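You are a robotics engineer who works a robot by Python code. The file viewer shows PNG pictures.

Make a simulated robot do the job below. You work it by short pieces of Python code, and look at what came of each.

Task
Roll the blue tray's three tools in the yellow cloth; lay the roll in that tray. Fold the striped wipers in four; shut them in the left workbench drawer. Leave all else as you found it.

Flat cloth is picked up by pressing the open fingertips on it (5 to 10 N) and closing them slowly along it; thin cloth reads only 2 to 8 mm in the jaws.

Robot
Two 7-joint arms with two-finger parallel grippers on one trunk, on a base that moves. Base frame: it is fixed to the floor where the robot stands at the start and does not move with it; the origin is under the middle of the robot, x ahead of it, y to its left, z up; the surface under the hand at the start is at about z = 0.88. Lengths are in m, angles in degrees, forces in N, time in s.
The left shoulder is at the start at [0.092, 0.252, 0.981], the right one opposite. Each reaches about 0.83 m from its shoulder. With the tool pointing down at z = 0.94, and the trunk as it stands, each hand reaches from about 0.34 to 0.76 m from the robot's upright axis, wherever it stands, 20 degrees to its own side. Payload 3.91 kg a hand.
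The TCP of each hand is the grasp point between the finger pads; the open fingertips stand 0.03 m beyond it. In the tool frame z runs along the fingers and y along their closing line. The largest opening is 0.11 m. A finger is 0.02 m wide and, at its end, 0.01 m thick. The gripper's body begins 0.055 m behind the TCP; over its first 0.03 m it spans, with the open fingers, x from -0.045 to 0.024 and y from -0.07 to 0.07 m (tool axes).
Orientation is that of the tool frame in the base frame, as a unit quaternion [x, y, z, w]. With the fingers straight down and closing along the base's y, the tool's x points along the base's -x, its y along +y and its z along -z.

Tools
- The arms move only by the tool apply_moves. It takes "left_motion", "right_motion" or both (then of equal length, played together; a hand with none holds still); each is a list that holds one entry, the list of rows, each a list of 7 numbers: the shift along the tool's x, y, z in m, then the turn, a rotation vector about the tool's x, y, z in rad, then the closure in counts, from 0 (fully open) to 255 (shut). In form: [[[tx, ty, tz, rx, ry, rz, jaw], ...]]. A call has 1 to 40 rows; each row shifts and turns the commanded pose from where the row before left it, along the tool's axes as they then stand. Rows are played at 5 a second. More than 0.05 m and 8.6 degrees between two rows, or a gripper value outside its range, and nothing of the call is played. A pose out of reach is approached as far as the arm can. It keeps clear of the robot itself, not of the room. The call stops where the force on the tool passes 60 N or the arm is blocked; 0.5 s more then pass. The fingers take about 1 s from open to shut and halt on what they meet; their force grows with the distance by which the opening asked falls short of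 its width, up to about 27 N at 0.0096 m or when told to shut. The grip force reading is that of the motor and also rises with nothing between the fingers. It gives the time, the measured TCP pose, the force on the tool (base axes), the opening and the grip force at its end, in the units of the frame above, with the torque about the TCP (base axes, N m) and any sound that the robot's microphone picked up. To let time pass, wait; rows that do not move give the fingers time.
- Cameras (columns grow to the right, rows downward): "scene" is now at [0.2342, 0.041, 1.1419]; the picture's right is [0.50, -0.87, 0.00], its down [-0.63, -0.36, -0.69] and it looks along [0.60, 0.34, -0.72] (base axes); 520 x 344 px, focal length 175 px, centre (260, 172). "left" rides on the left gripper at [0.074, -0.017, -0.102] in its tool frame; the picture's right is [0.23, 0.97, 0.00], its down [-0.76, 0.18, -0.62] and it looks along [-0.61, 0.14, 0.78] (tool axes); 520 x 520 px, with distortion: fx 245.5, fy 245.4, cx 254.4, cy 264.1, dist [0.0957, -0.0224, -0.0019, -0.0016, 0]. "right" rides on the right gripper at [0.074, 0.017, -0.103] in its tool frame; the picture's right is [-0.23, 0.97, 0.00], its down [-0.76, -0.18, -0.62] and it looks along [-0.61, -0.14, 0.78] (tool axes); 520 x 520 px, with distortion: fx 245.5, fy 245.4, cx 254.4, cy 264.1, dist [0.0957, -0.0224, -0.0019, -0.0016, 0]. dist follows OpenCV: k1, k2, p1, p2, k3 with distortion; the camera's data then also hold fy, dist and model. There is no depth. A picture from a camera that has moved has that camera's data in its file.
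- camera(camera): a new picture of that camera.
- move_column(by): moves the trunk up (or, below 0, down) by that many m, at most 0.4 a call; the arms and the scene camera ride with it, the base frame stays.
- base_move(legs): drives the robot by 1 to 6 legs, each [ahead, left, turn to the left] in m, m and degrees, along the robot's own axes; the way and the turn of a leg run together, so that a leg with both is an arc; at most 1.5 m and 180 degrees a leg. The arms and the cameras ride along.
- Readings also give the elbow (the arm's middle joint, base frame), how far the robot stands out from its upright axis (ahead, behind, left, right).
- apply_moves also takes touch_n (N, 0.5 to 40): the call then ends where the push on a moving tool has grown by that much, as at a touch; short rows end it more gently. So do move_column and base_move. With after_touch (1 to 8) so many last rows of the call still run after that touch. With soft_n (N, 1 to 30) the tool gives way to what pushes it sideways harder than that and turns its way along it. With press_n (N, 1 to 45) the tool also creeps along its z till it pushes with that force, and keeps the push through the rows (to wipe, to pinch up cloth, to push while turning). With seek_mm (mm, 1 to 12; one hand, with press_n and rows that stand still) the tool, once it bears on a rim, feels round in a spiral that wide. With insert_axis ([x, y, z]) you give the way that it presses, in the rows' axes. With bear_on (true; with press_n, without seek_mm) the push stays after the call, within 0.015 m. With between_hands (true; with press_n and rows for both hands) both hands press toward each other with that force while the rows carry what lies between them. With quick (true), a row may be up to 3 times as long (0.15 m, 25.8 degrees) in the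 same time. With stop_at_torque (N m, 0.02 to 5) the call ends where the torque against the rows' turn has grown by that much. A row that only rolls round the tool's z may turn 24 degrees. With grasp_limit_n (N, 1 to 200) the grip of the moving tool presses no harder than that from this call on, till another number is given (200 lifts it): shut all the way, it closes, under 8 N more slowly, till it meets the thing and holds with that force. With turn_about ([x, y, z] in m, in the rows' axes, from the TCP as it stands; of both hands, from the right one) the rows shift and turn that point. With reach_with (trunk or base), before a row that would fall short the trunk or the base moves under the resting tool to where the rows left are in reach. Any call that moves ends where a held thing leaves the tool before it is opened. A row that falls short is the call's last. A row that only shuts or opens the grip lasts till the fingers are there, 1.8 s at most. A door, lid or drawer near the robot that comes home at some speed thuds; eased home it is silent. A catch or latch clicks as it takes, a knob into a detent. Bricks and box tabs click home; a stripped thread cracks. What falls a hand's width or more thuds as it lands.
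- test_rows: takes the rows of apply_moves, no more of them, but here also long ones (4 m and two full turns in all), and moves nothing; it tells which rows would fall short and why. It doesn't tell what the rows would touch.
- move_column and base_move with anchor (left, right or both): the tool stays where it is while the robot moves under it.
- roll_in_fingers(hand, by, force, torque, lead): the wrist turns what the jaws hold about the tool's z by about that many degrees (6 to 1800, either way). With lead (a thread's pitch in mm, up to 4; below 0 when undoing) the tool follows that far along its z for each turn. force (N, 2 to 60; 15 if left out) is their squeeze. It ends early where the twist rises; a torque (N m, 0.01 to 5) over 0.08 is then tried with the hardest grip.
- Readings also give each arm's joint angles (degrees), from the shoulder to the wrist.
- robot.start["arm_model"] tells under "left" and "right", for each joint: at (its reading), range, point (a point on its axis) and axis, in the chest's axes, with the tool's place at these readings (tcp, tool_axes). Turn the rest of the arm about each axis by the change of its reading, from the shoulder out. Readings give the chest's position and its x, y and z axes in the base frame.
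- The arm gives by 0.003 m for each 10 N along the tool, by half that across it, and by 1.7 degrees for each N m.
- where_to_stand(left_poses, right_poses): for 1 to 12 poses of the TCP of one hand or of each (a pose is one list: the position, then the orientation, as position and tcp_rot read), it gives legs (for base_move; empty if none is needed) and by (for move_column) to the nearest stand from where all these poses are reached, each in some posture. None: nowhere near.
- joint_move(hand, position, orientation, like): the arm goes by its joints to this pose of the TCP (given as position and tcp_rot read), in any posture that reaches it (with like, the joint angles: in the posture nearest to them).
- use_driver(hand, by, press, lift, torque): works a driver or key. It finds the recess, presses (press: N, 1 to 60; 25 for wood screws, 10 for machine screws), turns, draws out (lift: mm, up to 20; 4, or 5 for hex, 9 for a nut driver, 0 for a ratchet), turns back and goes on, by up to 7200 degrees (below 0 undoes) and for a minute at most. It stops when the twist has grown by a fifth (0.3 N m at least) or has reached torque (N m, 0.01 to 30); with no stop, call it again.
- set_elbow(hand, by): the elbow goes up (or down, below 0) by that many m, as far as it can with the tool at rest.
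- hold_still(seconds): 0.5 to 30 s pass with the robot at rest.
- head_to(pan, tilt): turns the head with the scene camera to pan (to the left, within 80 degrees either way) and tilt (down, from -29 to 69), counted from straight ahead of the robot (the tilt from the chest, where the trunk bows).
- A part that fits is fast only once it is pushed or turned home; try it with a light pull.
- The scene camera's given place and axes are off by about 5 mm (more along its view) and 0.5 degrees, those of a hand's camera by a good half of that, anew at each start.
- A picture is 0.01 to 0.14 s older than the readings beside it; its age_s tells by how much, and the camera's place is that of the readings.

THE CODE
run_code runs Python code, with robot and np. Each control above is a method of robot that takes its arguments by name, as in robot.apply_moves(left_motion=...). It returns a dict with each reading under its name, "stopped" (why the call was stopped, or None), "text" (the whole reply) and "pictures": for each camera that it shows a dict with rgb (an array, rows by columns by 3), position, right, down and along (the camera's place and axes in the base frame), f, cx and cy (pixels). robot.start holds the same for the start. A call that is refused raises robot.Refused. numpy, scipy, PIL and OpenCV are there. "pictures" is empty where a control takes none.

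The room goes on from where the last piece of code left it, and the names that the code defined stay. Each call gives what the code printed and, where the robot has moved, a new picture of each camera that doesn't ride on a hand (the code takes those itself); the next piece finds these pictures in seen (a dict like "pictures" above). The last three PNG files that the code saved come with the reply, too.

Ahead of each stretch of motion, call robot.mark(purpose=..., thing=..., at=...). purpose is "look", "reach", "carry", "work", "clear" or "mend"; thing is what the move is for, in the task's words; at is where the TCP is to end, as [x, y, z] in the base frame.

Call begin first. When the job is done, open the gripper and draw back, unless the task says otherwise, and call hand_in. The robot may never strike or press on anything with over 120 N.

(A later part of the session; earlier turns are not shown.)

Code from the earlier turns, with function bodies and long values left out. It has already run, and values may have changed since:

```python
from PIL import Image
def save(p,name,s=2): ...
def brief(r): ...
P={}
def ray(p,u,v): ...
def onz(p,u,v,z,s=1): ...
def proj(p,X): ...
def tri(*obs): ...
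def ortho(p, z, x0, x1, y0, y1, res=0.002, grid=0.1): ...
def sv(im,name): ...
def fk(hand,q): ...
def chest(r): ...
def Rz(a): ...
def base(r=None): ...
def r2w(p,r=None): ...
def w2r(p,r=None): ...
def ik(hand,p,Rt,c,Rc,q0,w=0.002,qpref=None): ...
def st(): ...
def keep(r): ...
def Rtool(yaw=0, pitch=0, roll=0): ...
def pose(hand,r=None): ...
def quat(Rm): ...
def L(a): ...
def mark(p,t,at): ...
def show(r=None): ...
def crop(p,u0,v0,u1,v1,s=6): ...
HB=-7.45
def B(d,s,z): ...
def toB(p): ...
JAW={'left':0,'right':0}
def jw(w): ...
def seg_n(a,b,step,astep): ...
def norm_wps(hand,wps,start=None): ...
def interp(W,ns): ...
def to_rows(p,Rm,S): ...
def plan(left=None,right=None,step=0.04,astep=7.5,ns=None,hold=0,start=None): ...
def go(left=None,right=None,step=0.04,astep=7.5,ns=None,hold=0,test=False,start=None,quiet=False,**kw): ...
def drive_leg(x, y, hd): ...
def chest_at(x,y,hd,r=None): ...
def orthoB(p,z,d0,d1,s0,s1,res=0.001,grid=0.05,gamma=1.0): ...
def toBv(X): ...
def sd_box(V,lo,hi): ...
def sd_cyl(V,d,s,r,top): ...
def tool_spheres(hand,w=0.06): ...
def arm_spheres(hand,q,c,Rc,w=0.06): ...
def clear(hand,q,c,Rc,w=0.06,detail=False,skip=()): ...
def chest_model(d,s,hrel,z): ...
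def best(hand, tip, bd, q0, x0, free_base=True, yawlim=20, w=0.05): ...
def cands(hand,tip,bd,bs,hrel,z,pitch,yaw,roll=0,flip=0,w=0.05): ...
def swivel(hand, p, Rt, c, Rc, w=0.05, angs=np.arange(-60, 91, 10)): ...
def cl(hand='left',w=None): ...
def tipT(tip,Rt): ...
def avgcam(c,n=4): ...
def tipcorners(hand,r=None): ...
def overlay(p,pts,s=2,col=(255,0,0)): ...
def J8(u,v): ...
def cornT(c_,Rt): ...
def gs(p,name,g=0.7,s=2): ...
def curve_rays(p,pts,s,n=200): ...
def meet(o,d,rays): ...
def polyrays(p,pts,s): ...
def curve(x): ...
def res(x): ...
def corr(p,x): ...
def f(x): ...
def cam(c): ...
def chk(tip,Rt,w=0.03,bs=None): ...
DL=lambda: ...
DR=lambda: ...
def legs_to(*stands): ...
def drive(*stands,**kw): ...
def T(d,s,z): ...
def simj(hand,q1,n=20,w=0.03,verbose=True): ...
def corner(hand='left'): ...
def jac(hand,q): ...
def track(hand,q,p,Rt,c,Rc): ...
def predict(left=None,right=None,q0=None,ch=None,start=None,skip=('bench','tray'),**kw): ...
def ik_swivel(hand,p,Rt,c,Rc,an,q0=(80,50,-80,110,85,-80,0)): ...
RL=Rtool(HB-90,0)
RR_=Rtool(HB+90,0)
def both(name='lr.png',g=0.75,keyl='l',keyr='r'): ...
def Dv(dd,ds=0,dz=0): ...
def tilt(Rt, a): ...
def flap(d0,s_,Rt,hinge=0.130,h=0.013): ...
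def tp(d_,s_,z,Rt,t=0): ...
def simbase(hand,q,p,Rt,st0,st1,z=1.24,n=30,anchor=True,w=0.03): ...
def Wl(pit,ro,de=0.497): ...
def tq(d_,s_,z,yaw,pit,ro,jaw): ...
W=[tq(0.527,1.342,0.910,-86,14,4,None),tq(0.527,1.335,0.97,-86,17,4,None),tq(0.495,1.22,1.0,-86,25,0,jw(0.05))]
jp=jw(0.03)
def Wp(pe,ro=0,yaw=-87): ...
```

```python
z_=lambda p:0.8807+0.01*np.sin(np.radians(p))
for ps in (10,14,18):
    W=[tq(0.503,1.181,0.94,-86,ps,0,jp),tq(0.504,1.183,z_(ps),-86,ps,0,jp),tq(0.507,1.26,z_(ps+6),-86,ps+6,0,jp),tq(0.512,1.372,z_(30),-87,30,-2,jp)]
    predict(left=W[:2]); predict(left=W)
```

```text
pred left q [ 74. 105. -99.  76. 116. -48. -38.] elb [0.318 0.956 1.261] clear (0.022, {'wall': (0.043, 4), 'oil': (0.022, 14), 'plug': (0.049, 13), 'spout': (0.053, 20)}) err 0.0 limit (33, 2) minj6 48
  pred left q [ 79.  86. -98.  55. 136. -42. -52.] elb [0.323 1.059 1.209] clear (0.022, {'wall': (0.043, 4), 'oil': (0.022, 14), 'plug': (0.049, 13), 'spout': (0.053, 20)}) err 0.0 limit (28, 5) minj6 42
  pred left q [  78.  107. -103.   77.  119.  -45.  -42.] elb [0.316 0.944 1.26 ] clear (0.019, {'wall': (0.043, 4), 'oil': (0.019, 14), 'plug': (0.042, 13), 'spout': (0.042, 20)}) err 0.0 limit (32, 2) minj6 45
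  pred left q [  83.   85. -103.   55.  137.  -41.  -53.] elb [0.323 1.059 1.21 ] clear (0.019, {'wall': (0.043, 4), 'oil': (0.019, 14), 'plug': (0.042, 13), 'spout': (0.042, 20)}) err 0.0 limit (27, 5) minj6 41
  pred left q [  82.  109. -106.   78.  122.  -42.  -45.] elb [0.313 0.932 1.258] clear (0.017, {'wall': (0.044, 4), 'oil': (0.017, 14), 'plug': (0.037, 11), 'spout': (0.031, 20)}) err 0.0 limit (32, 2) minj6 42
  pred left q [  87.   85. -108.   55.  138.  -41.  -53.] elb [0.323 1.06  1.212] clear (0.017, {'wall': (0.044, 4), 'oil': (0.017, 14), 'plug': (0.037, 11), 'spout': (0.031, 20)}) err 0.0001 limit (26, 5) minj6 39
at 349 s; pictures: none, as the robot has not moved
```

```python
ps=12
W=[tq(0.503,1.183,0.94,-86,ps,0,jp),tq(0.504,1.183,0.897,-86,ps,0,jp)]
mark('reach','blue tray',W[-1][0])
r=go(left=W,ns=[4,3])
W=[tq(0.504,1.186,z_(ps)+0.001,-86,ps,0,jp),tq(0.507,1.26,z_(ps+6)+0.001,-86,ps+6,0,jp),tq(0.512,1.372,z_(30)+0.0005,-87,30,-2,jp)]
mark('work','blue tray',W[-1][0])
r=go(left=W,ns=[3,8,12],touch_n=9); cl('left')
P['l']=cam('left'); gs(P['l'],'l.png',0.7)
```

```text
t 351.2 stop: None | base [-0.0175, -0.2358, -95.1] chest [-0.0176, -0.2425, 1.2408] head [-0.1, 52.0]
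  left [0.7189, -0.5029, 0.9267] [0.725, 0.681, -0.076, 0.073] F [0.3, 0.4, -0.1] w 0.0303 g 0.0 q [74.9, 107.6, -98.0, 78.0, 116.6, -48.3, -39.1] elb [0.5619, -0.248, 1.2672]
  right [-0.3007, -0.5354, 1.2208] [0.037, 0.999, 0.001, 0.001] F [0.3, 0.5, 0.4] w 0.0306 g 0.2 q [141.6, 59.6, -99.3, 125.9, 119.8, -98.0, -23.9] elb [-0.5549, -0.3702, 1.3529]
  >> left joints allow a turn about the tool's z of: [130.0, -220.0]
t 359.2 stop: None | base [-0.0175, -0.2358, -95.1] chest [-0.0176, -0.2426, 1.2408] head [-0.1, 52.0]
  left [0.7043, -0.6833, 0.9125] [0.712, 0.653, -0.199, 0.162] F [0.1, 2.2, -0.1] w 0.0303 g 0.1 q [76.0, 85.4, -94.7, 54.7, 135.2, -42.3, -51.7] elb [0.5549, -0.3629, 1.2081]
  right [-0.3007, -0.5355, 1.2207] [0.037, 0.999, 0.001, 0.001] F [0.3, 0.4, 0.2] w 0.0306 g 0.0 q [141.6, 59.6, -99.3, 125.9, 119.8, -98.0, -23.9] elb [-0.5549, -0.3702, 1.3529]
  >> left joints allow a turn about the tool's z of: [120.0, -220.0]
  TCP [0.5126 1.3573 0.9125] elb [0.3229 1.059  1.2081] base [-0.2611  1.0072  0.    ] -87.6 {'oven': (0.028, 19), 'wall': (0.033, 5), 'bench': (0.033, 18), 'tray': (0.018, 18)}
at 359 s; pictures: scene, l.png
```

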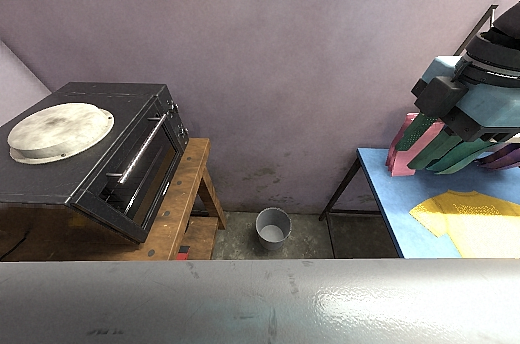

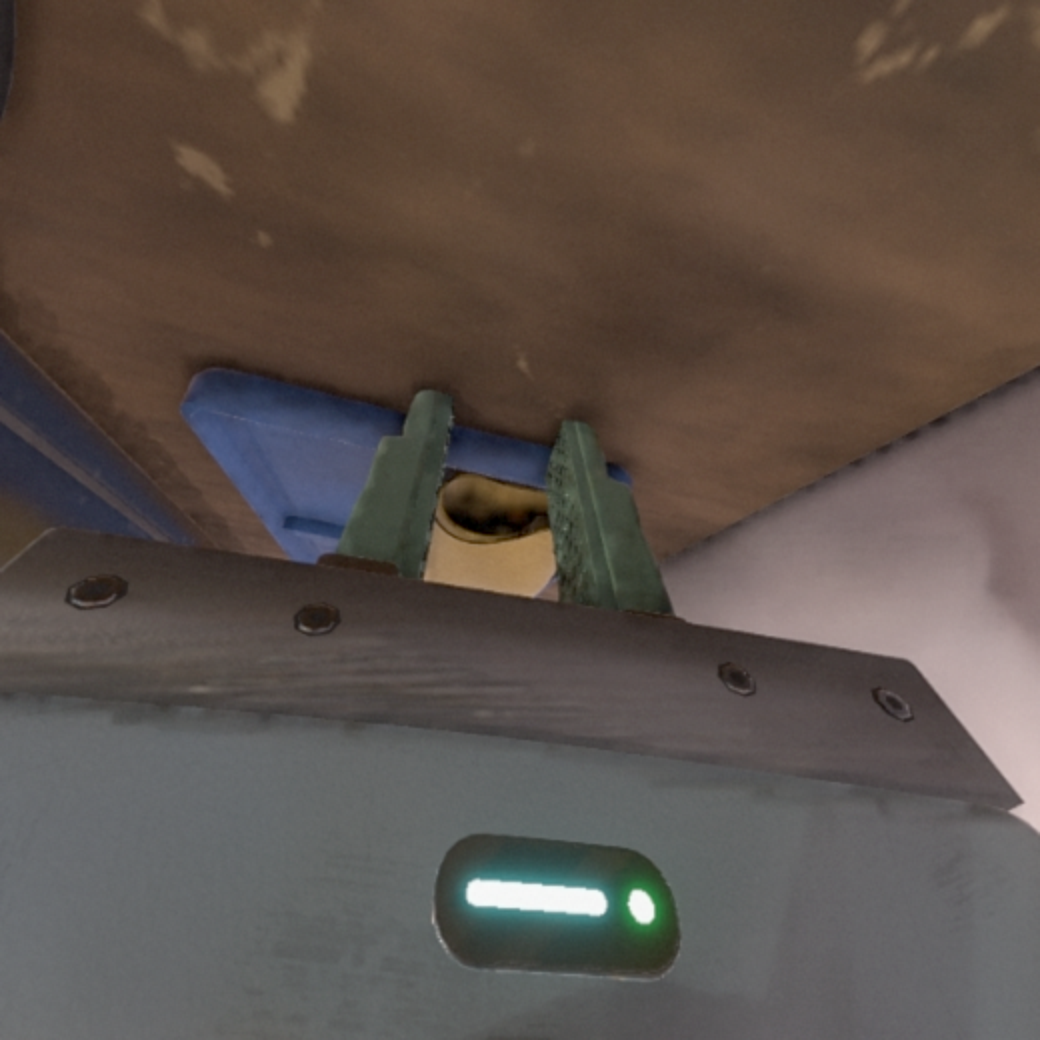

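```python
W1=[tq(0.51,1.35,0.92,-87,30,-2,None),tq(0.505,1.33,1.07,-87,26,0,None)]
W2=[(B(0.45,1.16,1.19),Rtool(HB-87,16,6),None),(B(0.33,1.08,1.19),Rtool(HB-88,10,8),None)]
o=predict(left=W1+W2)
q,p,Rt=simbase('left',o['left'],None,None,(-0.261,1.007,-87.6),(-0.26,0.33,-87.6),anchor=False)
q,p,Rt=simbase('left',q,p,Rt,(-0.26,0.33,-87.6),(-0.25,0.33,0))
mark('clear','blue tray',W2[-1][0])
r=go(left=W1,ns=[3,5]); cl('left')
P['tray2']=avgcam('left'); gs(P['tray2'],'l.png',0.7)
sv(orthoB(P['tray2'],0.894,0.36,0.62,1.3,1.76,res=0.0004,gamma=0.7),'o.png')
```

```text
pred left q [ 91. 144. -61. 127. 106. -90. -13.] elb [0.197 0.767 1.303] clear (0.034, {'oven': (0.036, 19), 'wall': (0.034, 5)}) err 0.0001 limit (3, 2) minj6 43
  base sim left [ 91. 144. -61. 127. 106. -90. -13.] tcp [0.331 0.401 1.189] elb [0.197 0.088 1.302] (0.053, {'bottle': (0.053, 24)}, np.float64(0.24)) 0 (3, 2)
  base sim left [107. -11. -60.  42.  70. -99. -37.] tcp [0.331 0.401 1.189] elb [0.095 0.166 1.27 ] (0.062, {}, np.float64(1.0)) 0.0001 (0, 6)
t 361.5 stop: None | base [-0.0174, -0.2358, -95.1] chest [-0.0175, -0.2426, 1.2408] head [-0.1, 52.0]
  left [0.7019, -0.6413, 1.0961] [0.715, 0.661, -0.165, 0.155] F [0.2, 0.4, -0.1] w 0.0303 g 0.0 q [89.7, 100.6, -74.6, 73.1, 103.7, -69.3, -28.4] elb [0.5651, -0.2841, 1.251]
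  right [-0.3006, -0.5355, 1.2207] [0.037, 0.999, 0.002, 0.001] F [0.4, 0.1, 0.0] w 0.0306 g 0.1 q [141.6, 59.5, -99.3, 125.9, 119.8, -98.0, -23.9] elb [-0.5549, -0.3702, 1.3529]
  >> left joints allow a turn about the tool's z of: [140.0, -200.0]
  TCP [0.5048 1.316  1.0961] elb [0.3228 0.9795 1.251 ] base [-0.261   1.0071  0.    ] -87.6 {'oven': (0.038, 6), 'wall': (0.043, 4)}
at 362 s; pictures: scene, l.png, o.png
```

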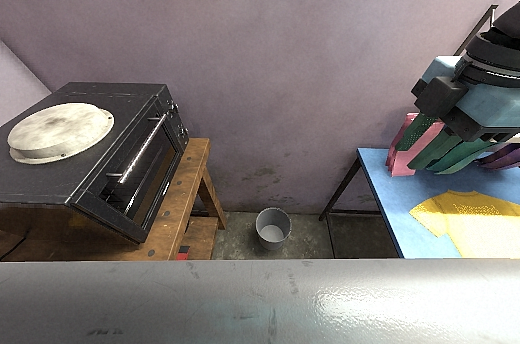

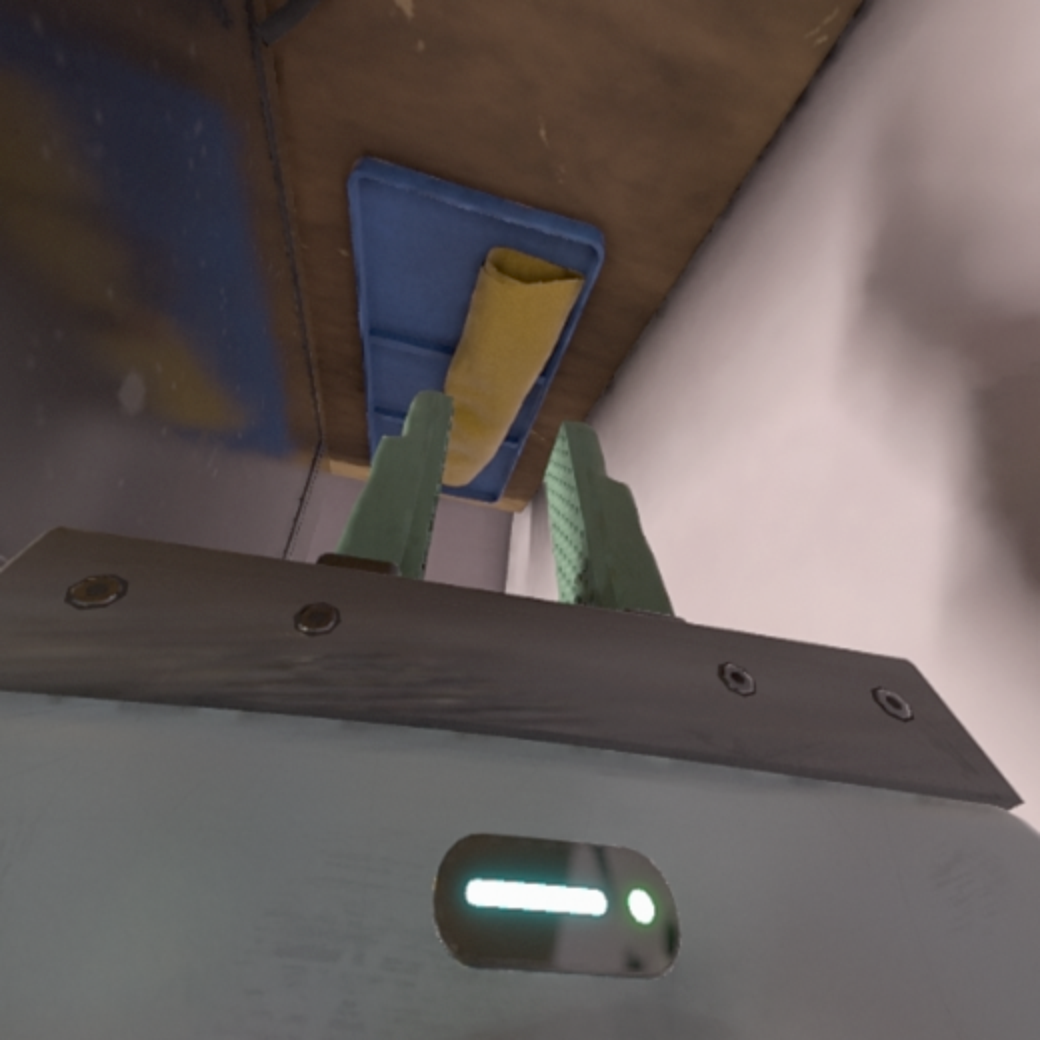

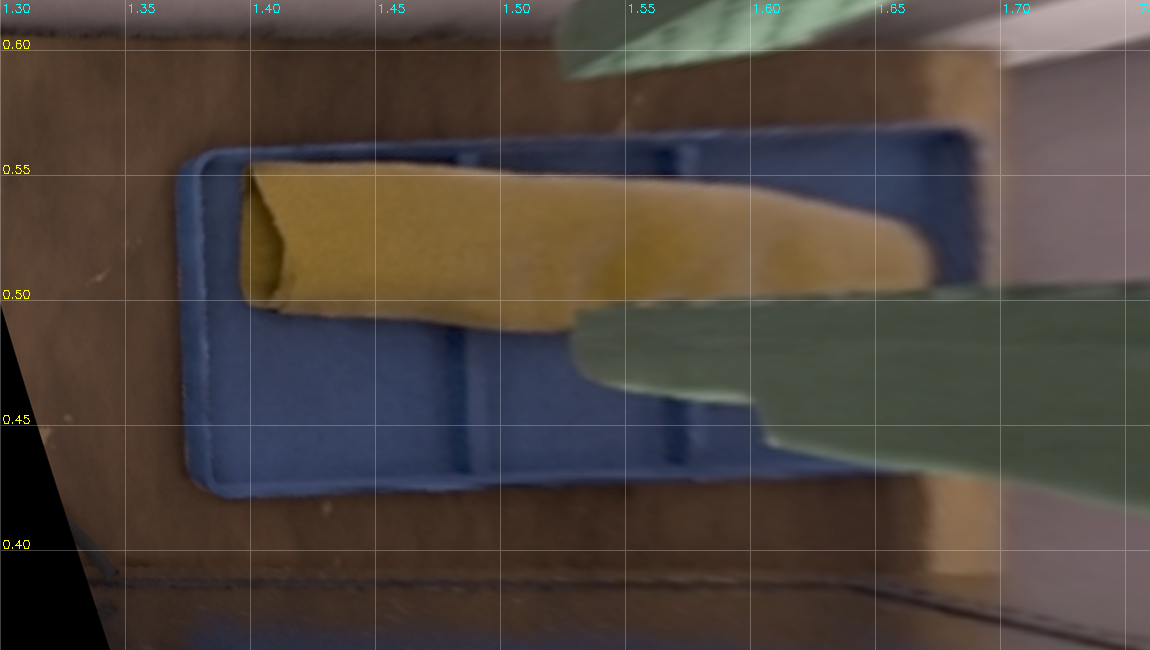

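```python
W2=[(B(0.46,1.16,1.16),Rtool(HB-87,16,6),None),(B(0.32,1.07,1.15),Rtool(HB-88,10,8),None)]
o=predict(left=W2)
q,p,Rt=simbase('left',o['left'],None,None,(-0.261,1.007,-87.6),(-0.262,0.30,-87.6),anchor=False)
q,p,Rt=simbase('left',q,p,Rt,(-0.262,0.30,-87.6),(-0.25,0.30,0))
W2=[(B(0.46,1.16,1.16),Rtool(HB-87,16,6),None),(B(0.30,1.09,1.15),Rtool(HB-88,10,8),None)]
o=predict(left=W2)
q,p,Rt=simbase('left',o['left'],None,None,(-0.261,1.007,-87.6),(-0.262,0.30,-87.6),anchor=False)
q,p,Rt=simbase('left',q,p,Rt,(-0.262,0.30,-87.6),(-0.25,0.30,0))
```

```text
pred left q [104. 145. -69. 132.  98. -94. -12.] elb [0.197 0.759 1.244] clear (0.035, {'oven': (0.035, 6), 'wall': (0.054, 4)}) err 0.0001 limit (2, 2) minj6 72
  base sim left [104. 145. -69. 132.  98. -94. -12.] tcp [0.318 0.361 1.149] elb [0.195 0.05  1.244] (0.053, {'bottle': (0.053, 24)}, np.float64(0.21)) 0 (2, 2)
  base sim left [106.  -3. -73.  55.  80. -93. -30.] tcp [0.318 0.361 1.149] elb [0.105 0.095 1.257] (0.087, {}, np.float64(1.0)) 0.0 (2, 2)
  pred left q [ 92. 146. -67. 135. 102. -84.  -7.] elb [0.192 0.763 1.299] clear (0.035, {'oven': (0.035, 6), 'wall': (0.054, 4)}) err 0.0 limit (1, 2) minj6 72
  base sim left [ 92. 146. -67. 135. 102. -84.  -7.] tcp [0.299 0.381 1.149] elb [0.19  0.054 1.298] (0.053, {'bottle': (0.053, 24)}, np.float64(0.21)) 0 (1, 2)
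  base sim left [101.  -6. -64.  58.  71. -98. -27.] tcp [0.299 0.381 1.149] elb [0.103 0.11  1.235] (0.097, {}, np.float64(0.0)) 0.0 (1, 2)
at 362 s; pictures: none, as the robot has not moved
```

```python
W2=[(B(0.46,1.16,1.16),Rtool(HB-87,16,6),None),(B(0.33,1.09,1.15),Rtool(HB-88,10,8),None)]
mark('clear','blue tray',W2[-1][0])
r=go(left=W2); cl('left')
if not r['stopped']:
    mark('reach','striped wipers',B(0.33,0.38,1.15))
    r=drive((-0.262,0.30,-87.6)); cl('left')
if not r['stopped']:
    r=drive((-0.25,0.30,0),anchor='left'); cl('left')
both('lr.png')
```

```text
t 363.9 stop: None | base [-0.0174, -0.2358, -95.1] chest [-0.0173, -0.2429, 1.2406] head [-0.1, 52.0]
  left [0.5573, -0.3955, 1.1507] [0.731, 0.673, -0.019, 0.107] F [-0.1, 0.2, -0.1] w 0.0303 g 0.1 q [94.3, 142.9, -68.1, 129.4, 100.5, -86.7, -10.8] elb [0.4761, -0.0619, 1.2858]
  right [-0.3004, -0.5356, 1.2208] [0.037, 0.999, 0.002, 0.001] F [0.3, 0.2, 0.2] w 0.0306 g 0.0 q [141.7, 59.6, -99.3, 125.9, 119.9, -98.0, -23.9] elb [-0.5549, -0.3702, 1.3529]
  >> left joints allow a turn about the tool's z of: [160.0, -180.0]
  TCP [0.3295 1.091  1.1507] elb [0.2058 0.7707 1.2858] base [-0.261   1.0071  0.    ] -87.6 {}
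t 368.1 stop: None | base [0.0719, 0.4549, -95.2] chest [0.0723, 0.4525, 1.2407] head [-0.1, 52.0]
  left [0.6469, 0.3002, 1.1511] [0.731, 0.673, -0.02, 0.107] F [-0.3, 0.3, -0.1] w 0.0303 g 0.0 q [94.3, 142.9, -68.1, 129.4, 100.6, -86.7, -10.9] elb [0.565, 0.6328, 1.286]
  right [-0.211, 0.1599, 1.2209] [0.037, 0.999, 0.001, 0.001] F [0.3, 0.5, 0.2] w 0.0306 g 0.1 q [141.7, 59.6, -99.3, 125.9, 119.9, -98.0, -23.9] elb [-0.465, 0.325, 1.3531]
  base [-0.262   0.3107  0.    ] -87.8
  TCP [0.3282 0.3895 1.1511] elb [0.2038 0.0704 1.286 ] base [-0.262   0.3107  0.    ] -87.8 {}
t 380.8 stop: None | base [0.0835, 0.466, -7.2] chest [0.0901, 0.4656, 1.2407] head [-0.1, 52.0]
  left [0.6474, 0.3023, 1.1508] [0.731, 0.674, -0.02, 0.107] F [-0.5, 0.1, 0.0] w 0.0303 g 0.1 q [104.5, -13.1, -64.2, 40.3, 70.7, -94.6, -36.9] elb [0.4429, 0.5728, 1.2558]
  right [0.3728, 0.1722, 1.2207] [-0.667, 0.745, 0.001, 0.0] F [-0.1, 0.1, 0.1] w 0.0306 g 0.1 q [141.7, 59.5, -99.3, 125.9, 119.9, -98.0, -23.9] elb [0.199, -0.0759, 1.3531]
  base [-0.252   0.2982  0.    ] 0.2
  TCP [0.3284 0.3874 1.1508] elb [0.0906 0.1457 1.2558] base [-0.252   0.2982  0.    ] 0.2 {}
at 381 s; pictures: scene, lr.png
```

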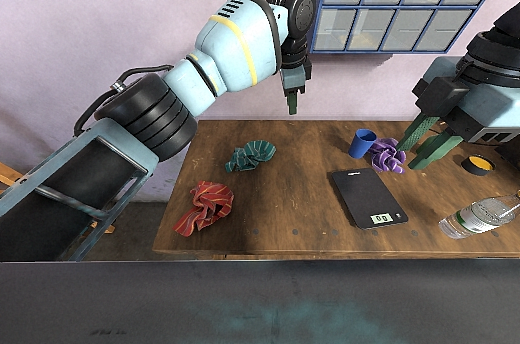

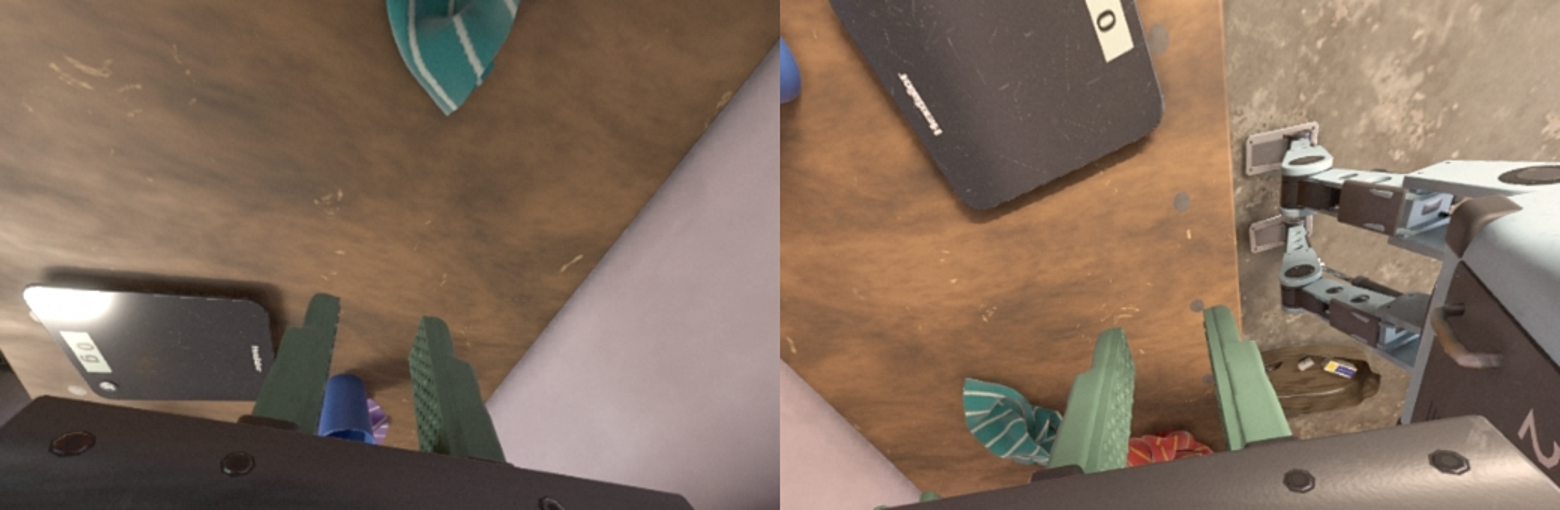

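```python
P['s']=avgcam('scene')
a=orthoB(P['s'],0.89,0.0,0.52,-0.02,0.45,res=0.0005,gamma=0.8); sv(a,'o.png')
ims=[]
for k in ('cl','Al','Wl'):
    ims.append(orthoB(P[k],0.89,0.0,0.52,-0.02,0.45,res=0.0008,gamma=0.8))
sv(np.hstack(ims),'o2.png')
```

```text
at 381 s; pictures: o.png, o2.png
```

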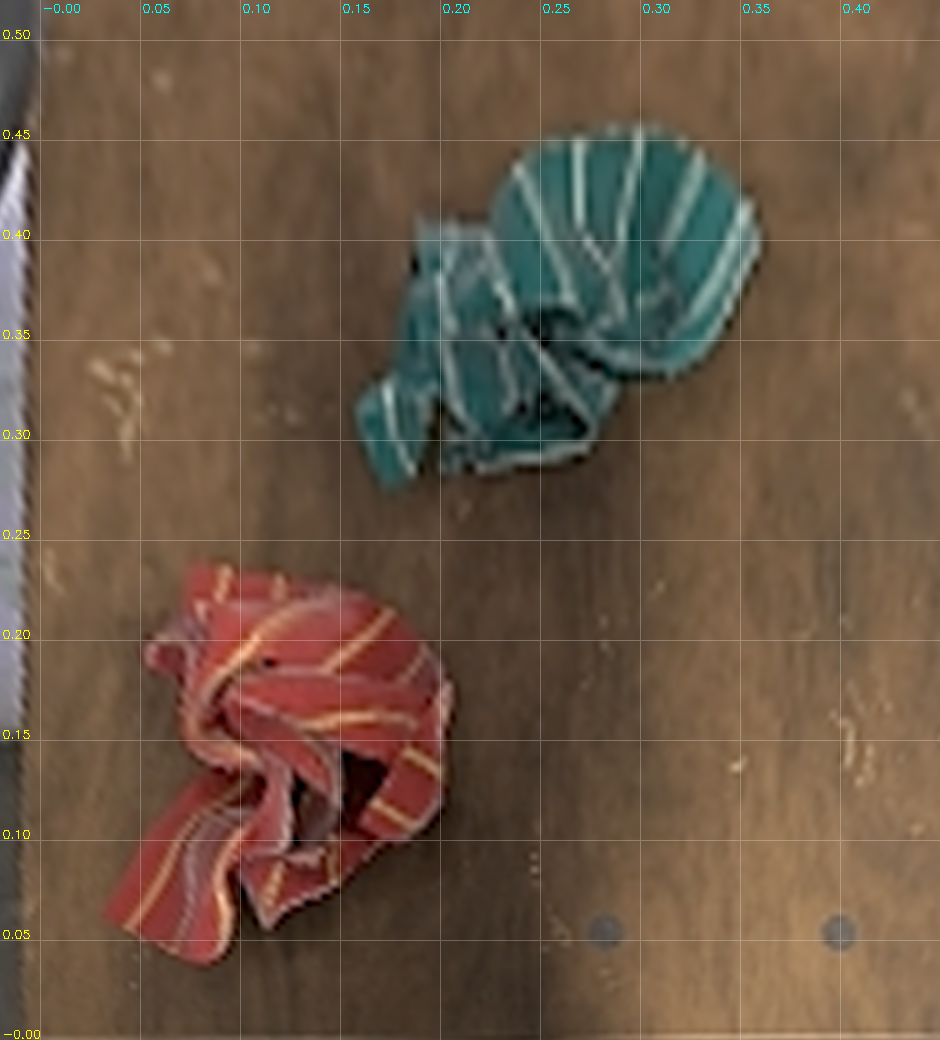

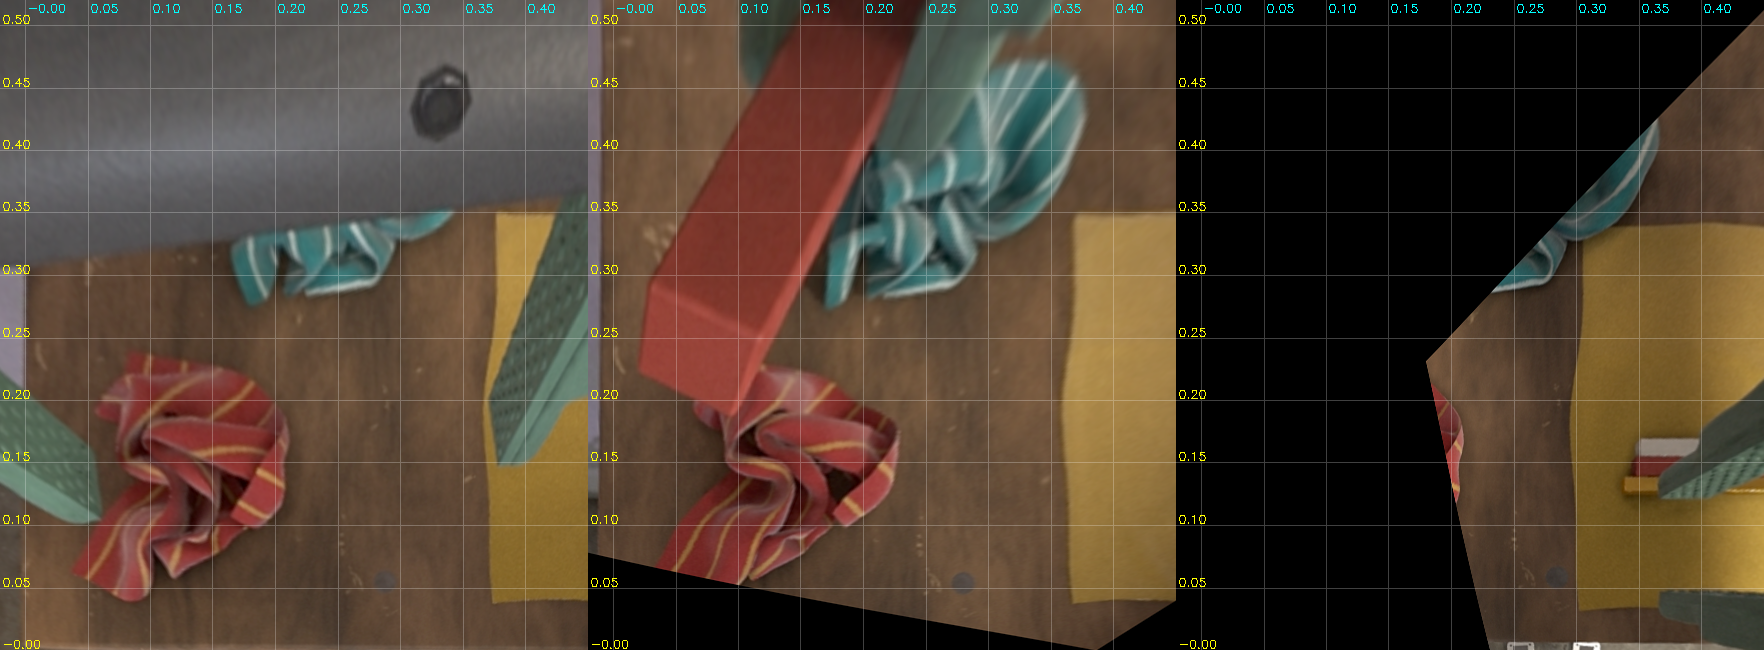

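```python
jp=jw(0.026)
WL=[(T(0.31,0.16,1.03),tilt(RL,-5),jp)]; WR=[(T(0.33,0.42,1.03),tilt(RR_,-8),jp)]
predict(left=WL,right=WR)
go(left=WL,right=WR,test=True)
```

```text
pred left q [  91.   22.  -67.   79.   71. -102.  -39.] elb [ 0.085 -0.057  1.178] clear (0.077, {}) err 0.0 limit (13, 6) minj6 96
  pred right q [ 115.   21. -107.   75.   98.  -75.  -37.] elb [0.092 0.64  1.293] clear (0.083, {}) err 0.0 limit (20, 6) minj6 75
9 rows: every row is in reach
at 381 s; pictures: scene
```

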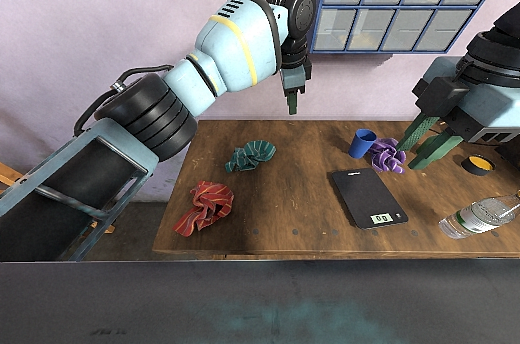

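```python
WL=[(T(0.31,0.19,1.02),tilt(RL,-5),jp)]; WR=[(T(0.34,0.37,1.02),tilt(RR_,-8),jp)]
o=predict(left=WL,right=WR)
mark('reach','teal striped wiper',WR[-1][0])
r=go(left=WL,right=WR)
P['l']=avgcam('left'); P['r']=avgcam('right')
def two(z,d0,d1,s0,s1,res=0.0004,g=0.8,name='o.png',keys=('l','r')):
    sv(np.hstack([orthoB(P[k],z,d0,d1,s0,s1,res=res,gamma=g) for k in keys]),name)
two(0.89,0.24,0.50,0.10,0.42)
sv(np.array(Image.fromarray(np.hstack([P['l']['rgb'][:300],P['r']['rgb'][:300]])).resize((1872,540),Image.BICUBIC)),'lr.png')
```

```text
pred left q [  91.   18.  -68.   76.   70. -101.  -37.] elb [ 0.091 -0.034  1.175] clear (0.075, {}) err 0.0 limit (14, 2) minj6 96
  pred right q [ 113.   12. -107.   67.   98.  -75.  -37.] elb [0.104 0.592 1.284] clear (0.092, {}) err 0.0 limit (21, 6) minj6 75
t 383.9 stop: None | base [0.0835, 0.466, -7.2] chest [0.09, 0.4656, 1.2406] head [-0.1, 52.0]
  left [0.6548, 0.5006, 1.0496] [0.752, 0.658, 0.027, 0.033] F [-0.4, 0.0, 0.0] w 0.0272 g 0.0 q [90.4, 18.3, -68.2, 76.3, 69.5, -100.7, -37.7] elb [0.467, 0.751, 1.1741]
  right [0.6608, 0.3193, 1.0505] [-0.659, 0.749, -0.053, 0.045] F [-0.2, 0.3, 0.2] w 0.0275 g 0.1 q [113.2, 12.3, -107.3, 66.9, 98.4, -75.3, -36.5] elb [0.398, 0.13, 1.284]
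  >> left joints allow a turn about the tool's z of: [130.0, -220.0]
  >> right joints allow a turn about the tool's z of: [210.0, -130.0]
at 384 s; pictures: scene, o.png, lr.png
```

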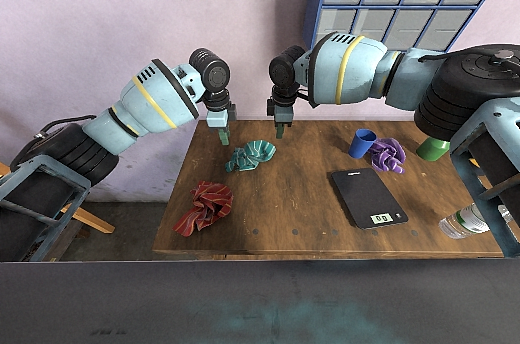

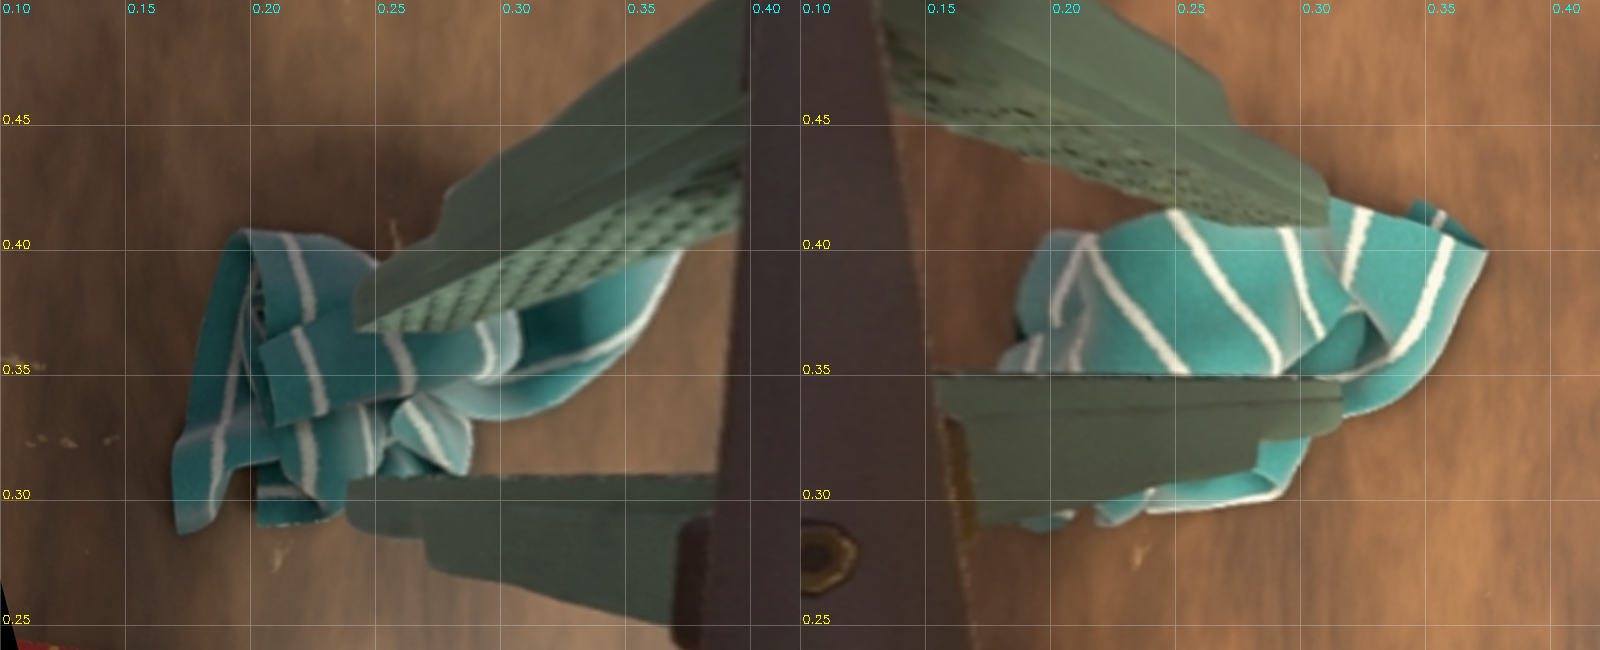

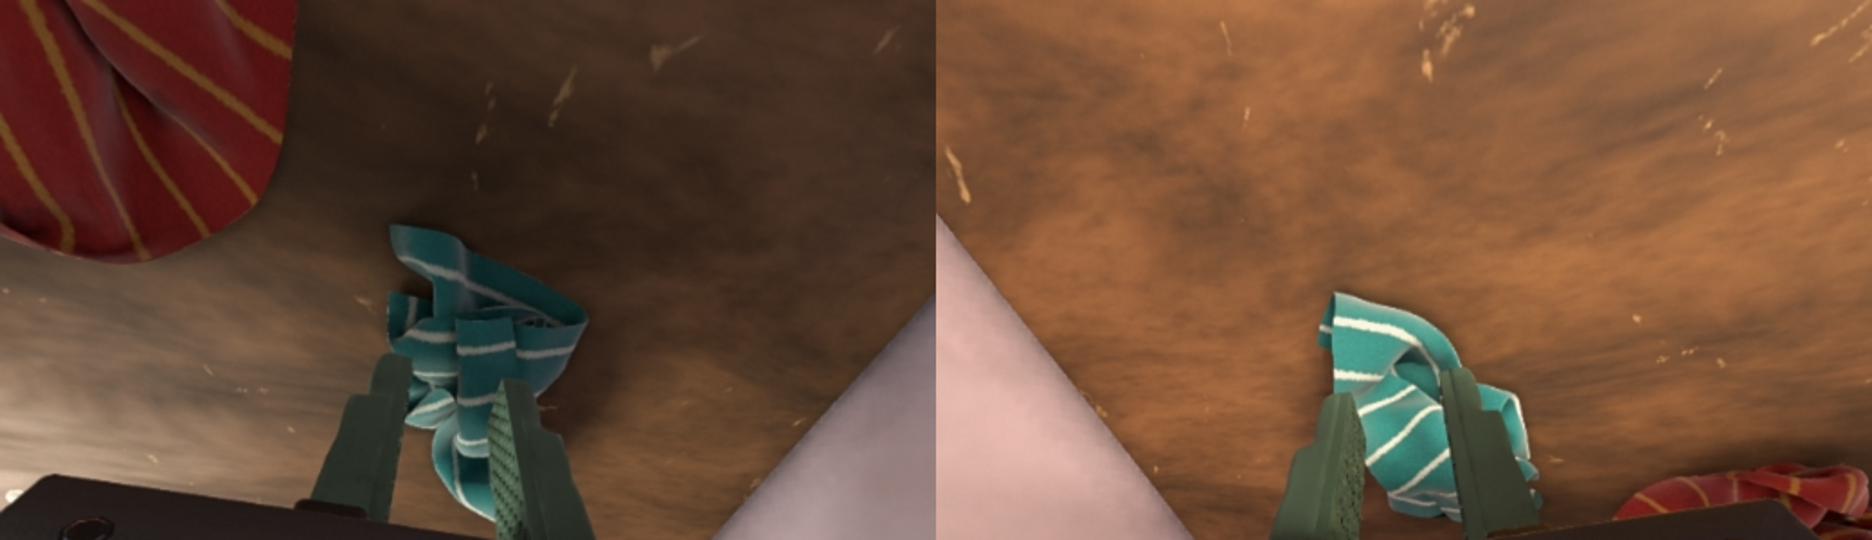

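```python
def zoom(p,u0,v0,u1,v1,s,g=0.6):
    im=crop(p,u0,v0,u1,v1,s); return (255*(im/255.)**g).astype(np.uint8)
sv(zoom(P['l'],200,110,345,300,6,0.5),'l.png'); sv(zoom(P['r'],195,150,350,300,7,0.9),'r.png'); sv(zoom(avgcam('scene'),215,130,285,180,16,0.7),'s.png')
```

```text
at 384 s; pictures: l.png, r.png, s.png
```

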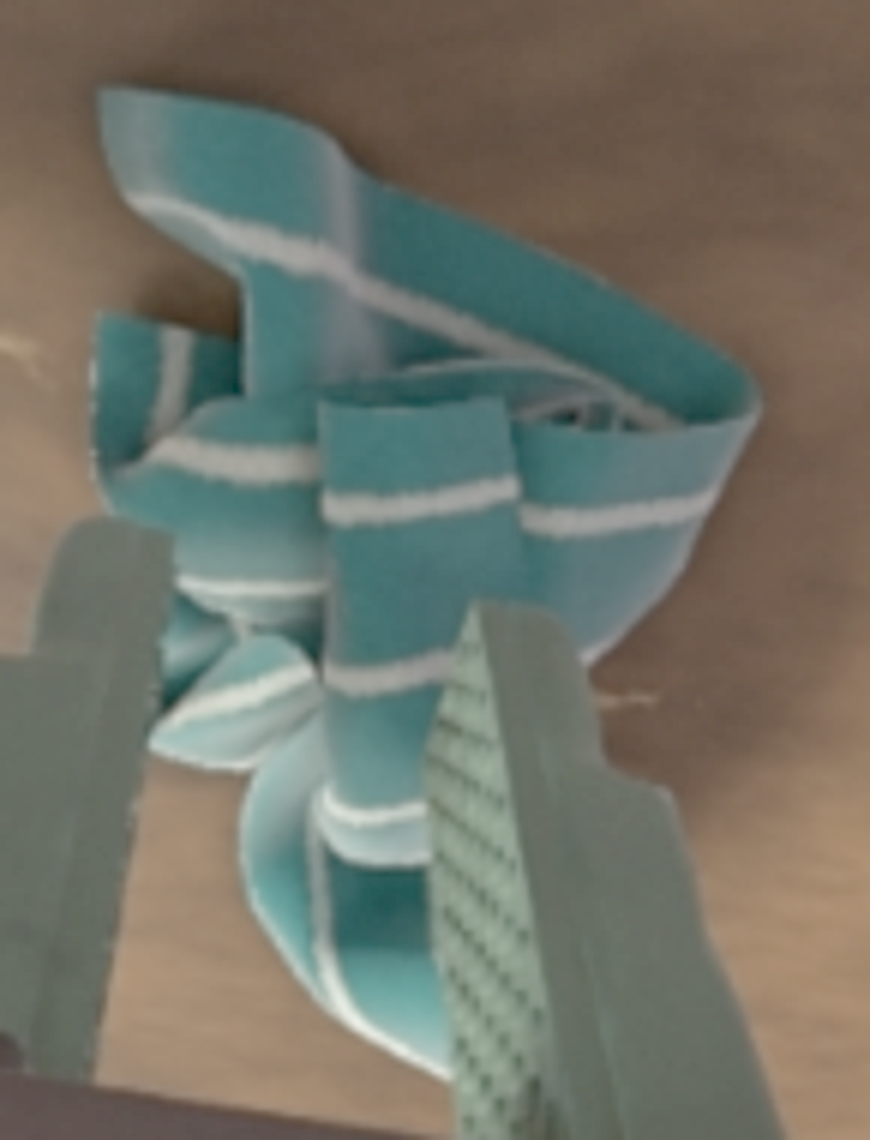

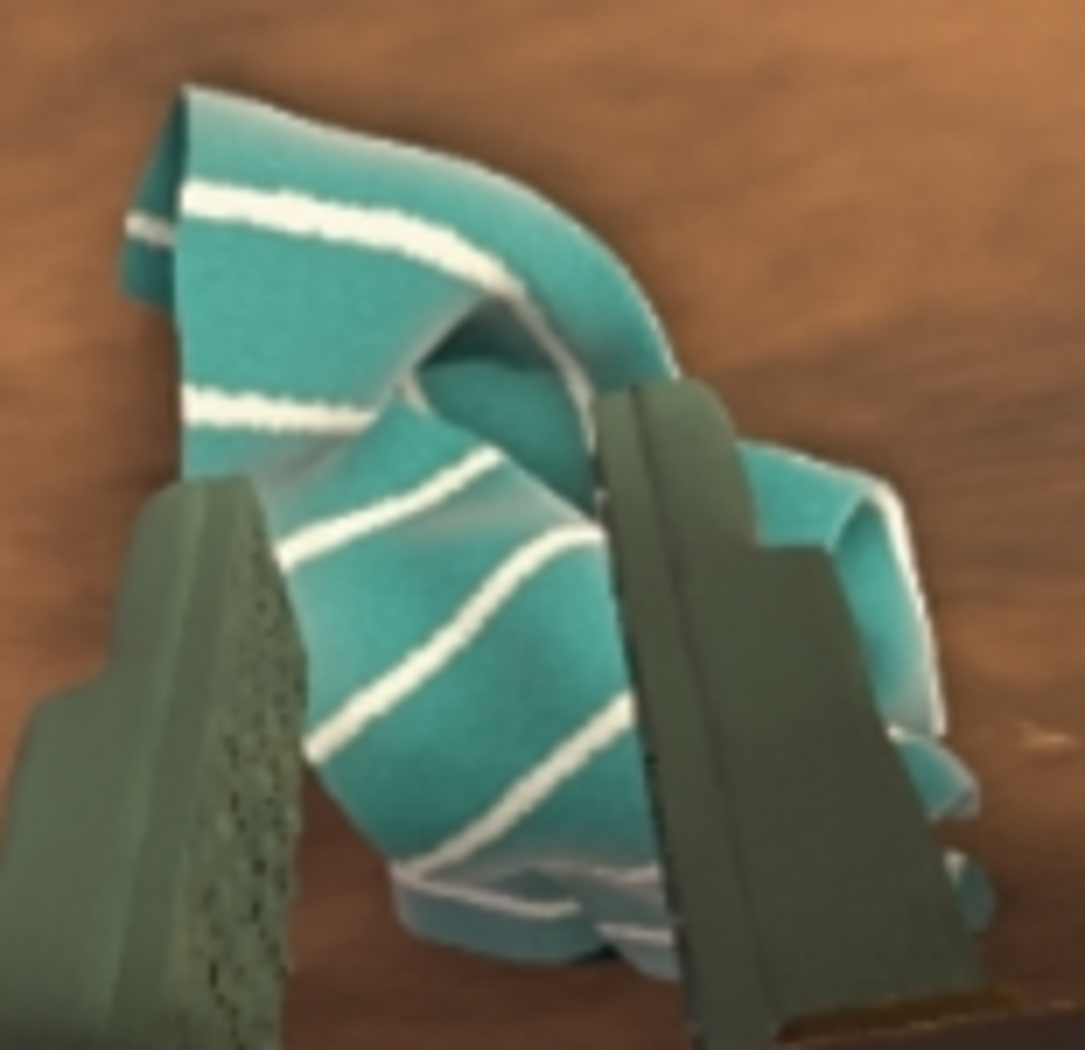

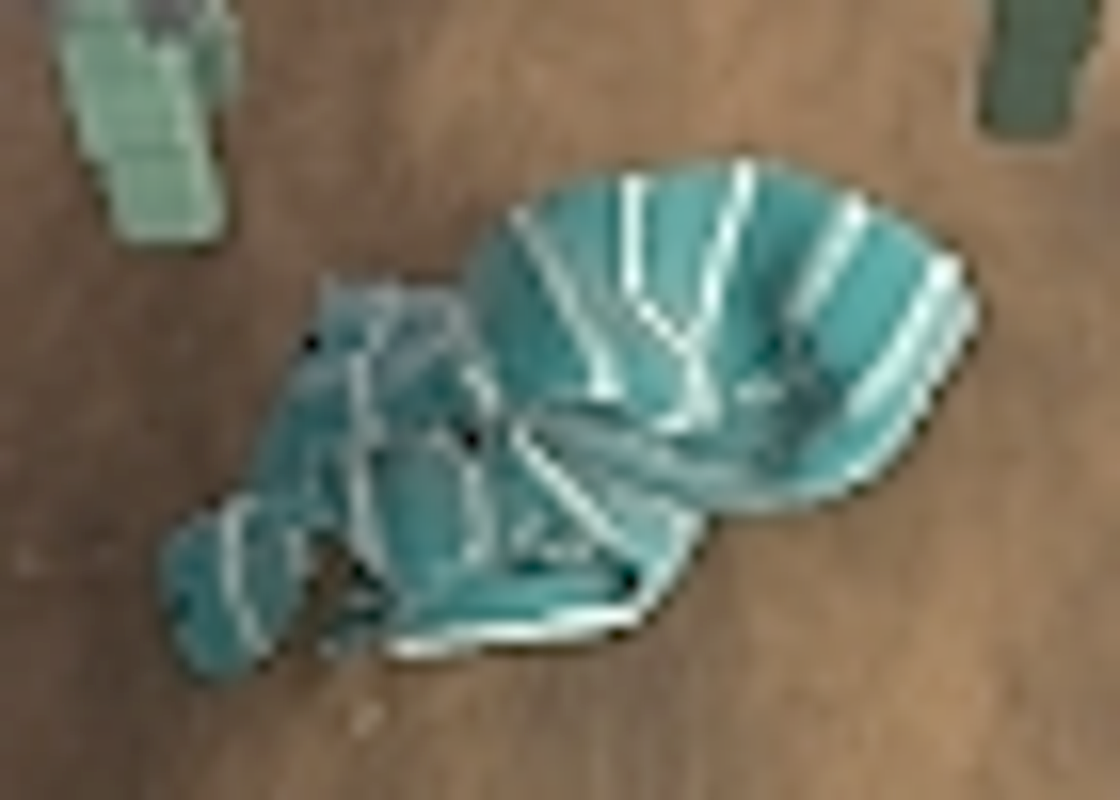

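```python
P['s']=avgcam('scene')
def tz(*obs):
    # obs: (pic,u0,v0,scale,x,y) in zoomed crop coordinates
    X,e=tri(*[(p,u0+(x+.5)/s-.5,v0+(y+.5)/s-.5,1) for p,u0,v0,s,x,y in obs]); return toB(X).round(4),e
def oz(p,u0,v0,s,x,y,z): return toB(onz(p,u0+(x+.5)/s-.5,v0+(y+.5)/s-.5,z)).round(4)
print('K1',tz((P['l'],200,110,6,100,90),(P['s'],215,130,16,205,680)))
print('K1 at table',oz(P['l'],200,110,6,100,90,0.881),oz(P['s'],215,130,16,205,680,0.881))
print('hump',tz((P['l'],200,110,6,325,135),(P['s'],215,130,16,165,545)))
print('stripe end',tz((P['l'],200,110,6,135,203),(P['s'],215,130,16,265,650),(P['r'],195,150,7,950,860)))
print('K1 r',tz((P['l'],200,110,6,100,90),(P['r'],195,150,7,985,925)))
print('K4?',tz((P['l'],200,110,6,100,313),(P['s'],215,130,16,330,650)))
print('tip',tz((P['r'],195,150,7,185,85),(P['s'],215,130,16,980,300)))
print('fold',tz((P['l'],200,110,6,760,400),(P['s'],215,130,16,325,280)))
```

```text
K1 (array([0.2857, 0.1718, 0.8793]), [0.0017, 0.0017])
K1 at table [0.2865 0.173  0.881 ] [0.2833 0.1708 0.881 ]
hump (array([0.3177, 0.1639, 0.8949]), [0.0056, 0.0056])
stripe end (array([0.2949, 0.1876, 0.874 ]), [0.0019, 0.0052, 0.0039])
K1 r (array([0.2873, 0.1742, 0.8746]), [0.0008, 0.0008])
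K4? (array([0.2892, 0.2023, 0.8869]), [0.0018, 0.0018])
tip (array([0.406 , 0.3671, 0.8822]), [0.0066, 0.0066])
fold (array([0.4029, 0.1913, 0.8986]), [0.0014, 0.0014])
at 384 s; pictures: none, as the robot has not moved
```

```python
def pinch(spec,press=7,quiet=False):
    # spec: hand -> shift vector (world) made while closing; hand stands just above the cloth, jaw as set
    kw={}
    for h,sh in spec.items():
        p,Rt=pose(h); kw[h]=[(p,Rt,JAW[h]),(p+sh,Rt,255)]
    return go(**kw,ns=[6,6],hold=3,press_n=press,quiet=quiet)
j=jw(0.02)
WL=[(T(0.303,0.178,0.93),RL,j),(T(0.303,0.178,0.887),RL,j)]
predict(left=WL)
mark('reach','teal striped wiper',WL[-1][0])
r=go(left=WL,ns=[3,3])
P['l']=cam('left'); sv(zoom(P['l'],160,120,360,300,5,0.5),'l0.png')
if not r['stopped']:
    r=pinch({'left':Dv(0.004,0,0)})
P['l']=cam('left'); sv(zoom(P['l'],160,120,360,300,5,0.5),'l.png')
```

```text
pred left q [ 80.  18. -73.  69.  66. -91. -43.] elb [ 0.075 -0.03   1.115] clear (0.237, {}) err 0.0 limit (16, 6) minj6 91
t 385.5 stop: None | base [0.0835, 0.466, -7.2] chest [0.0903, 0.4658, 1.2406] head [-0.1, 52.0]
  left [0.6495, 0.5134, 0.9172] [0.75, 0.661, 0.003, 0.002] F [-0.4, 0.2, 0.3] w 0.0192 g 0.1 q [79.4, 17.7, -71.7, 69.5, 64.7, -91.2, -42.3] elb [0.449, 0.7489, 1.112]
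  right [0.6608, 0.3195, 1.0498] [-0.659, 0.749, -0.053, 0.045] F [-0.3, 0.3, -0.1] w 0.0275 g 0.1 q [113.1, 12.3, -107.3, 66.9, 98.4, -75.3, -36.5] elb [0.3978, 0.13, 1.283]
  >> left joints allow a turn about the tool's z of: [130.0, -250.0]
t 388.8 stop: None | base [0.0835, 0.466, -7.2] chest [0.0896, 0.4656, 1.2405] head [-0.1, 52.0]
  left [0.6536, 0.5128, 0.9082] [0.75, 0.661, 0.001, 0.002] F [-1.6, -0.2, 6.2] w 0.0075 g 15.2 q [78.9, 16.8, -71.6, 66.9, 64.3, -90.0, -43.8] elb [0.4488, 0.7442, 1.109]
  right [0.6606, 0.3194, 1.0501] [-0.659, 0.749, -0.053, 0.045] F [-0.2, 0.2, 0.0] w 0.0275 g 0.1 q [113.1, 12.3, -107.3, 66.8, 98.4, -75.3, -36.6] elb [0.399, 0.1299, 1.2831]
  >> left joints allow a turn about the tool's z of: [130.0, -250.0]
  !! left off by [ 0.0001 -0.0001 -0.009 ]
at 389 s; pictures: scene, l0.png, l.png
```

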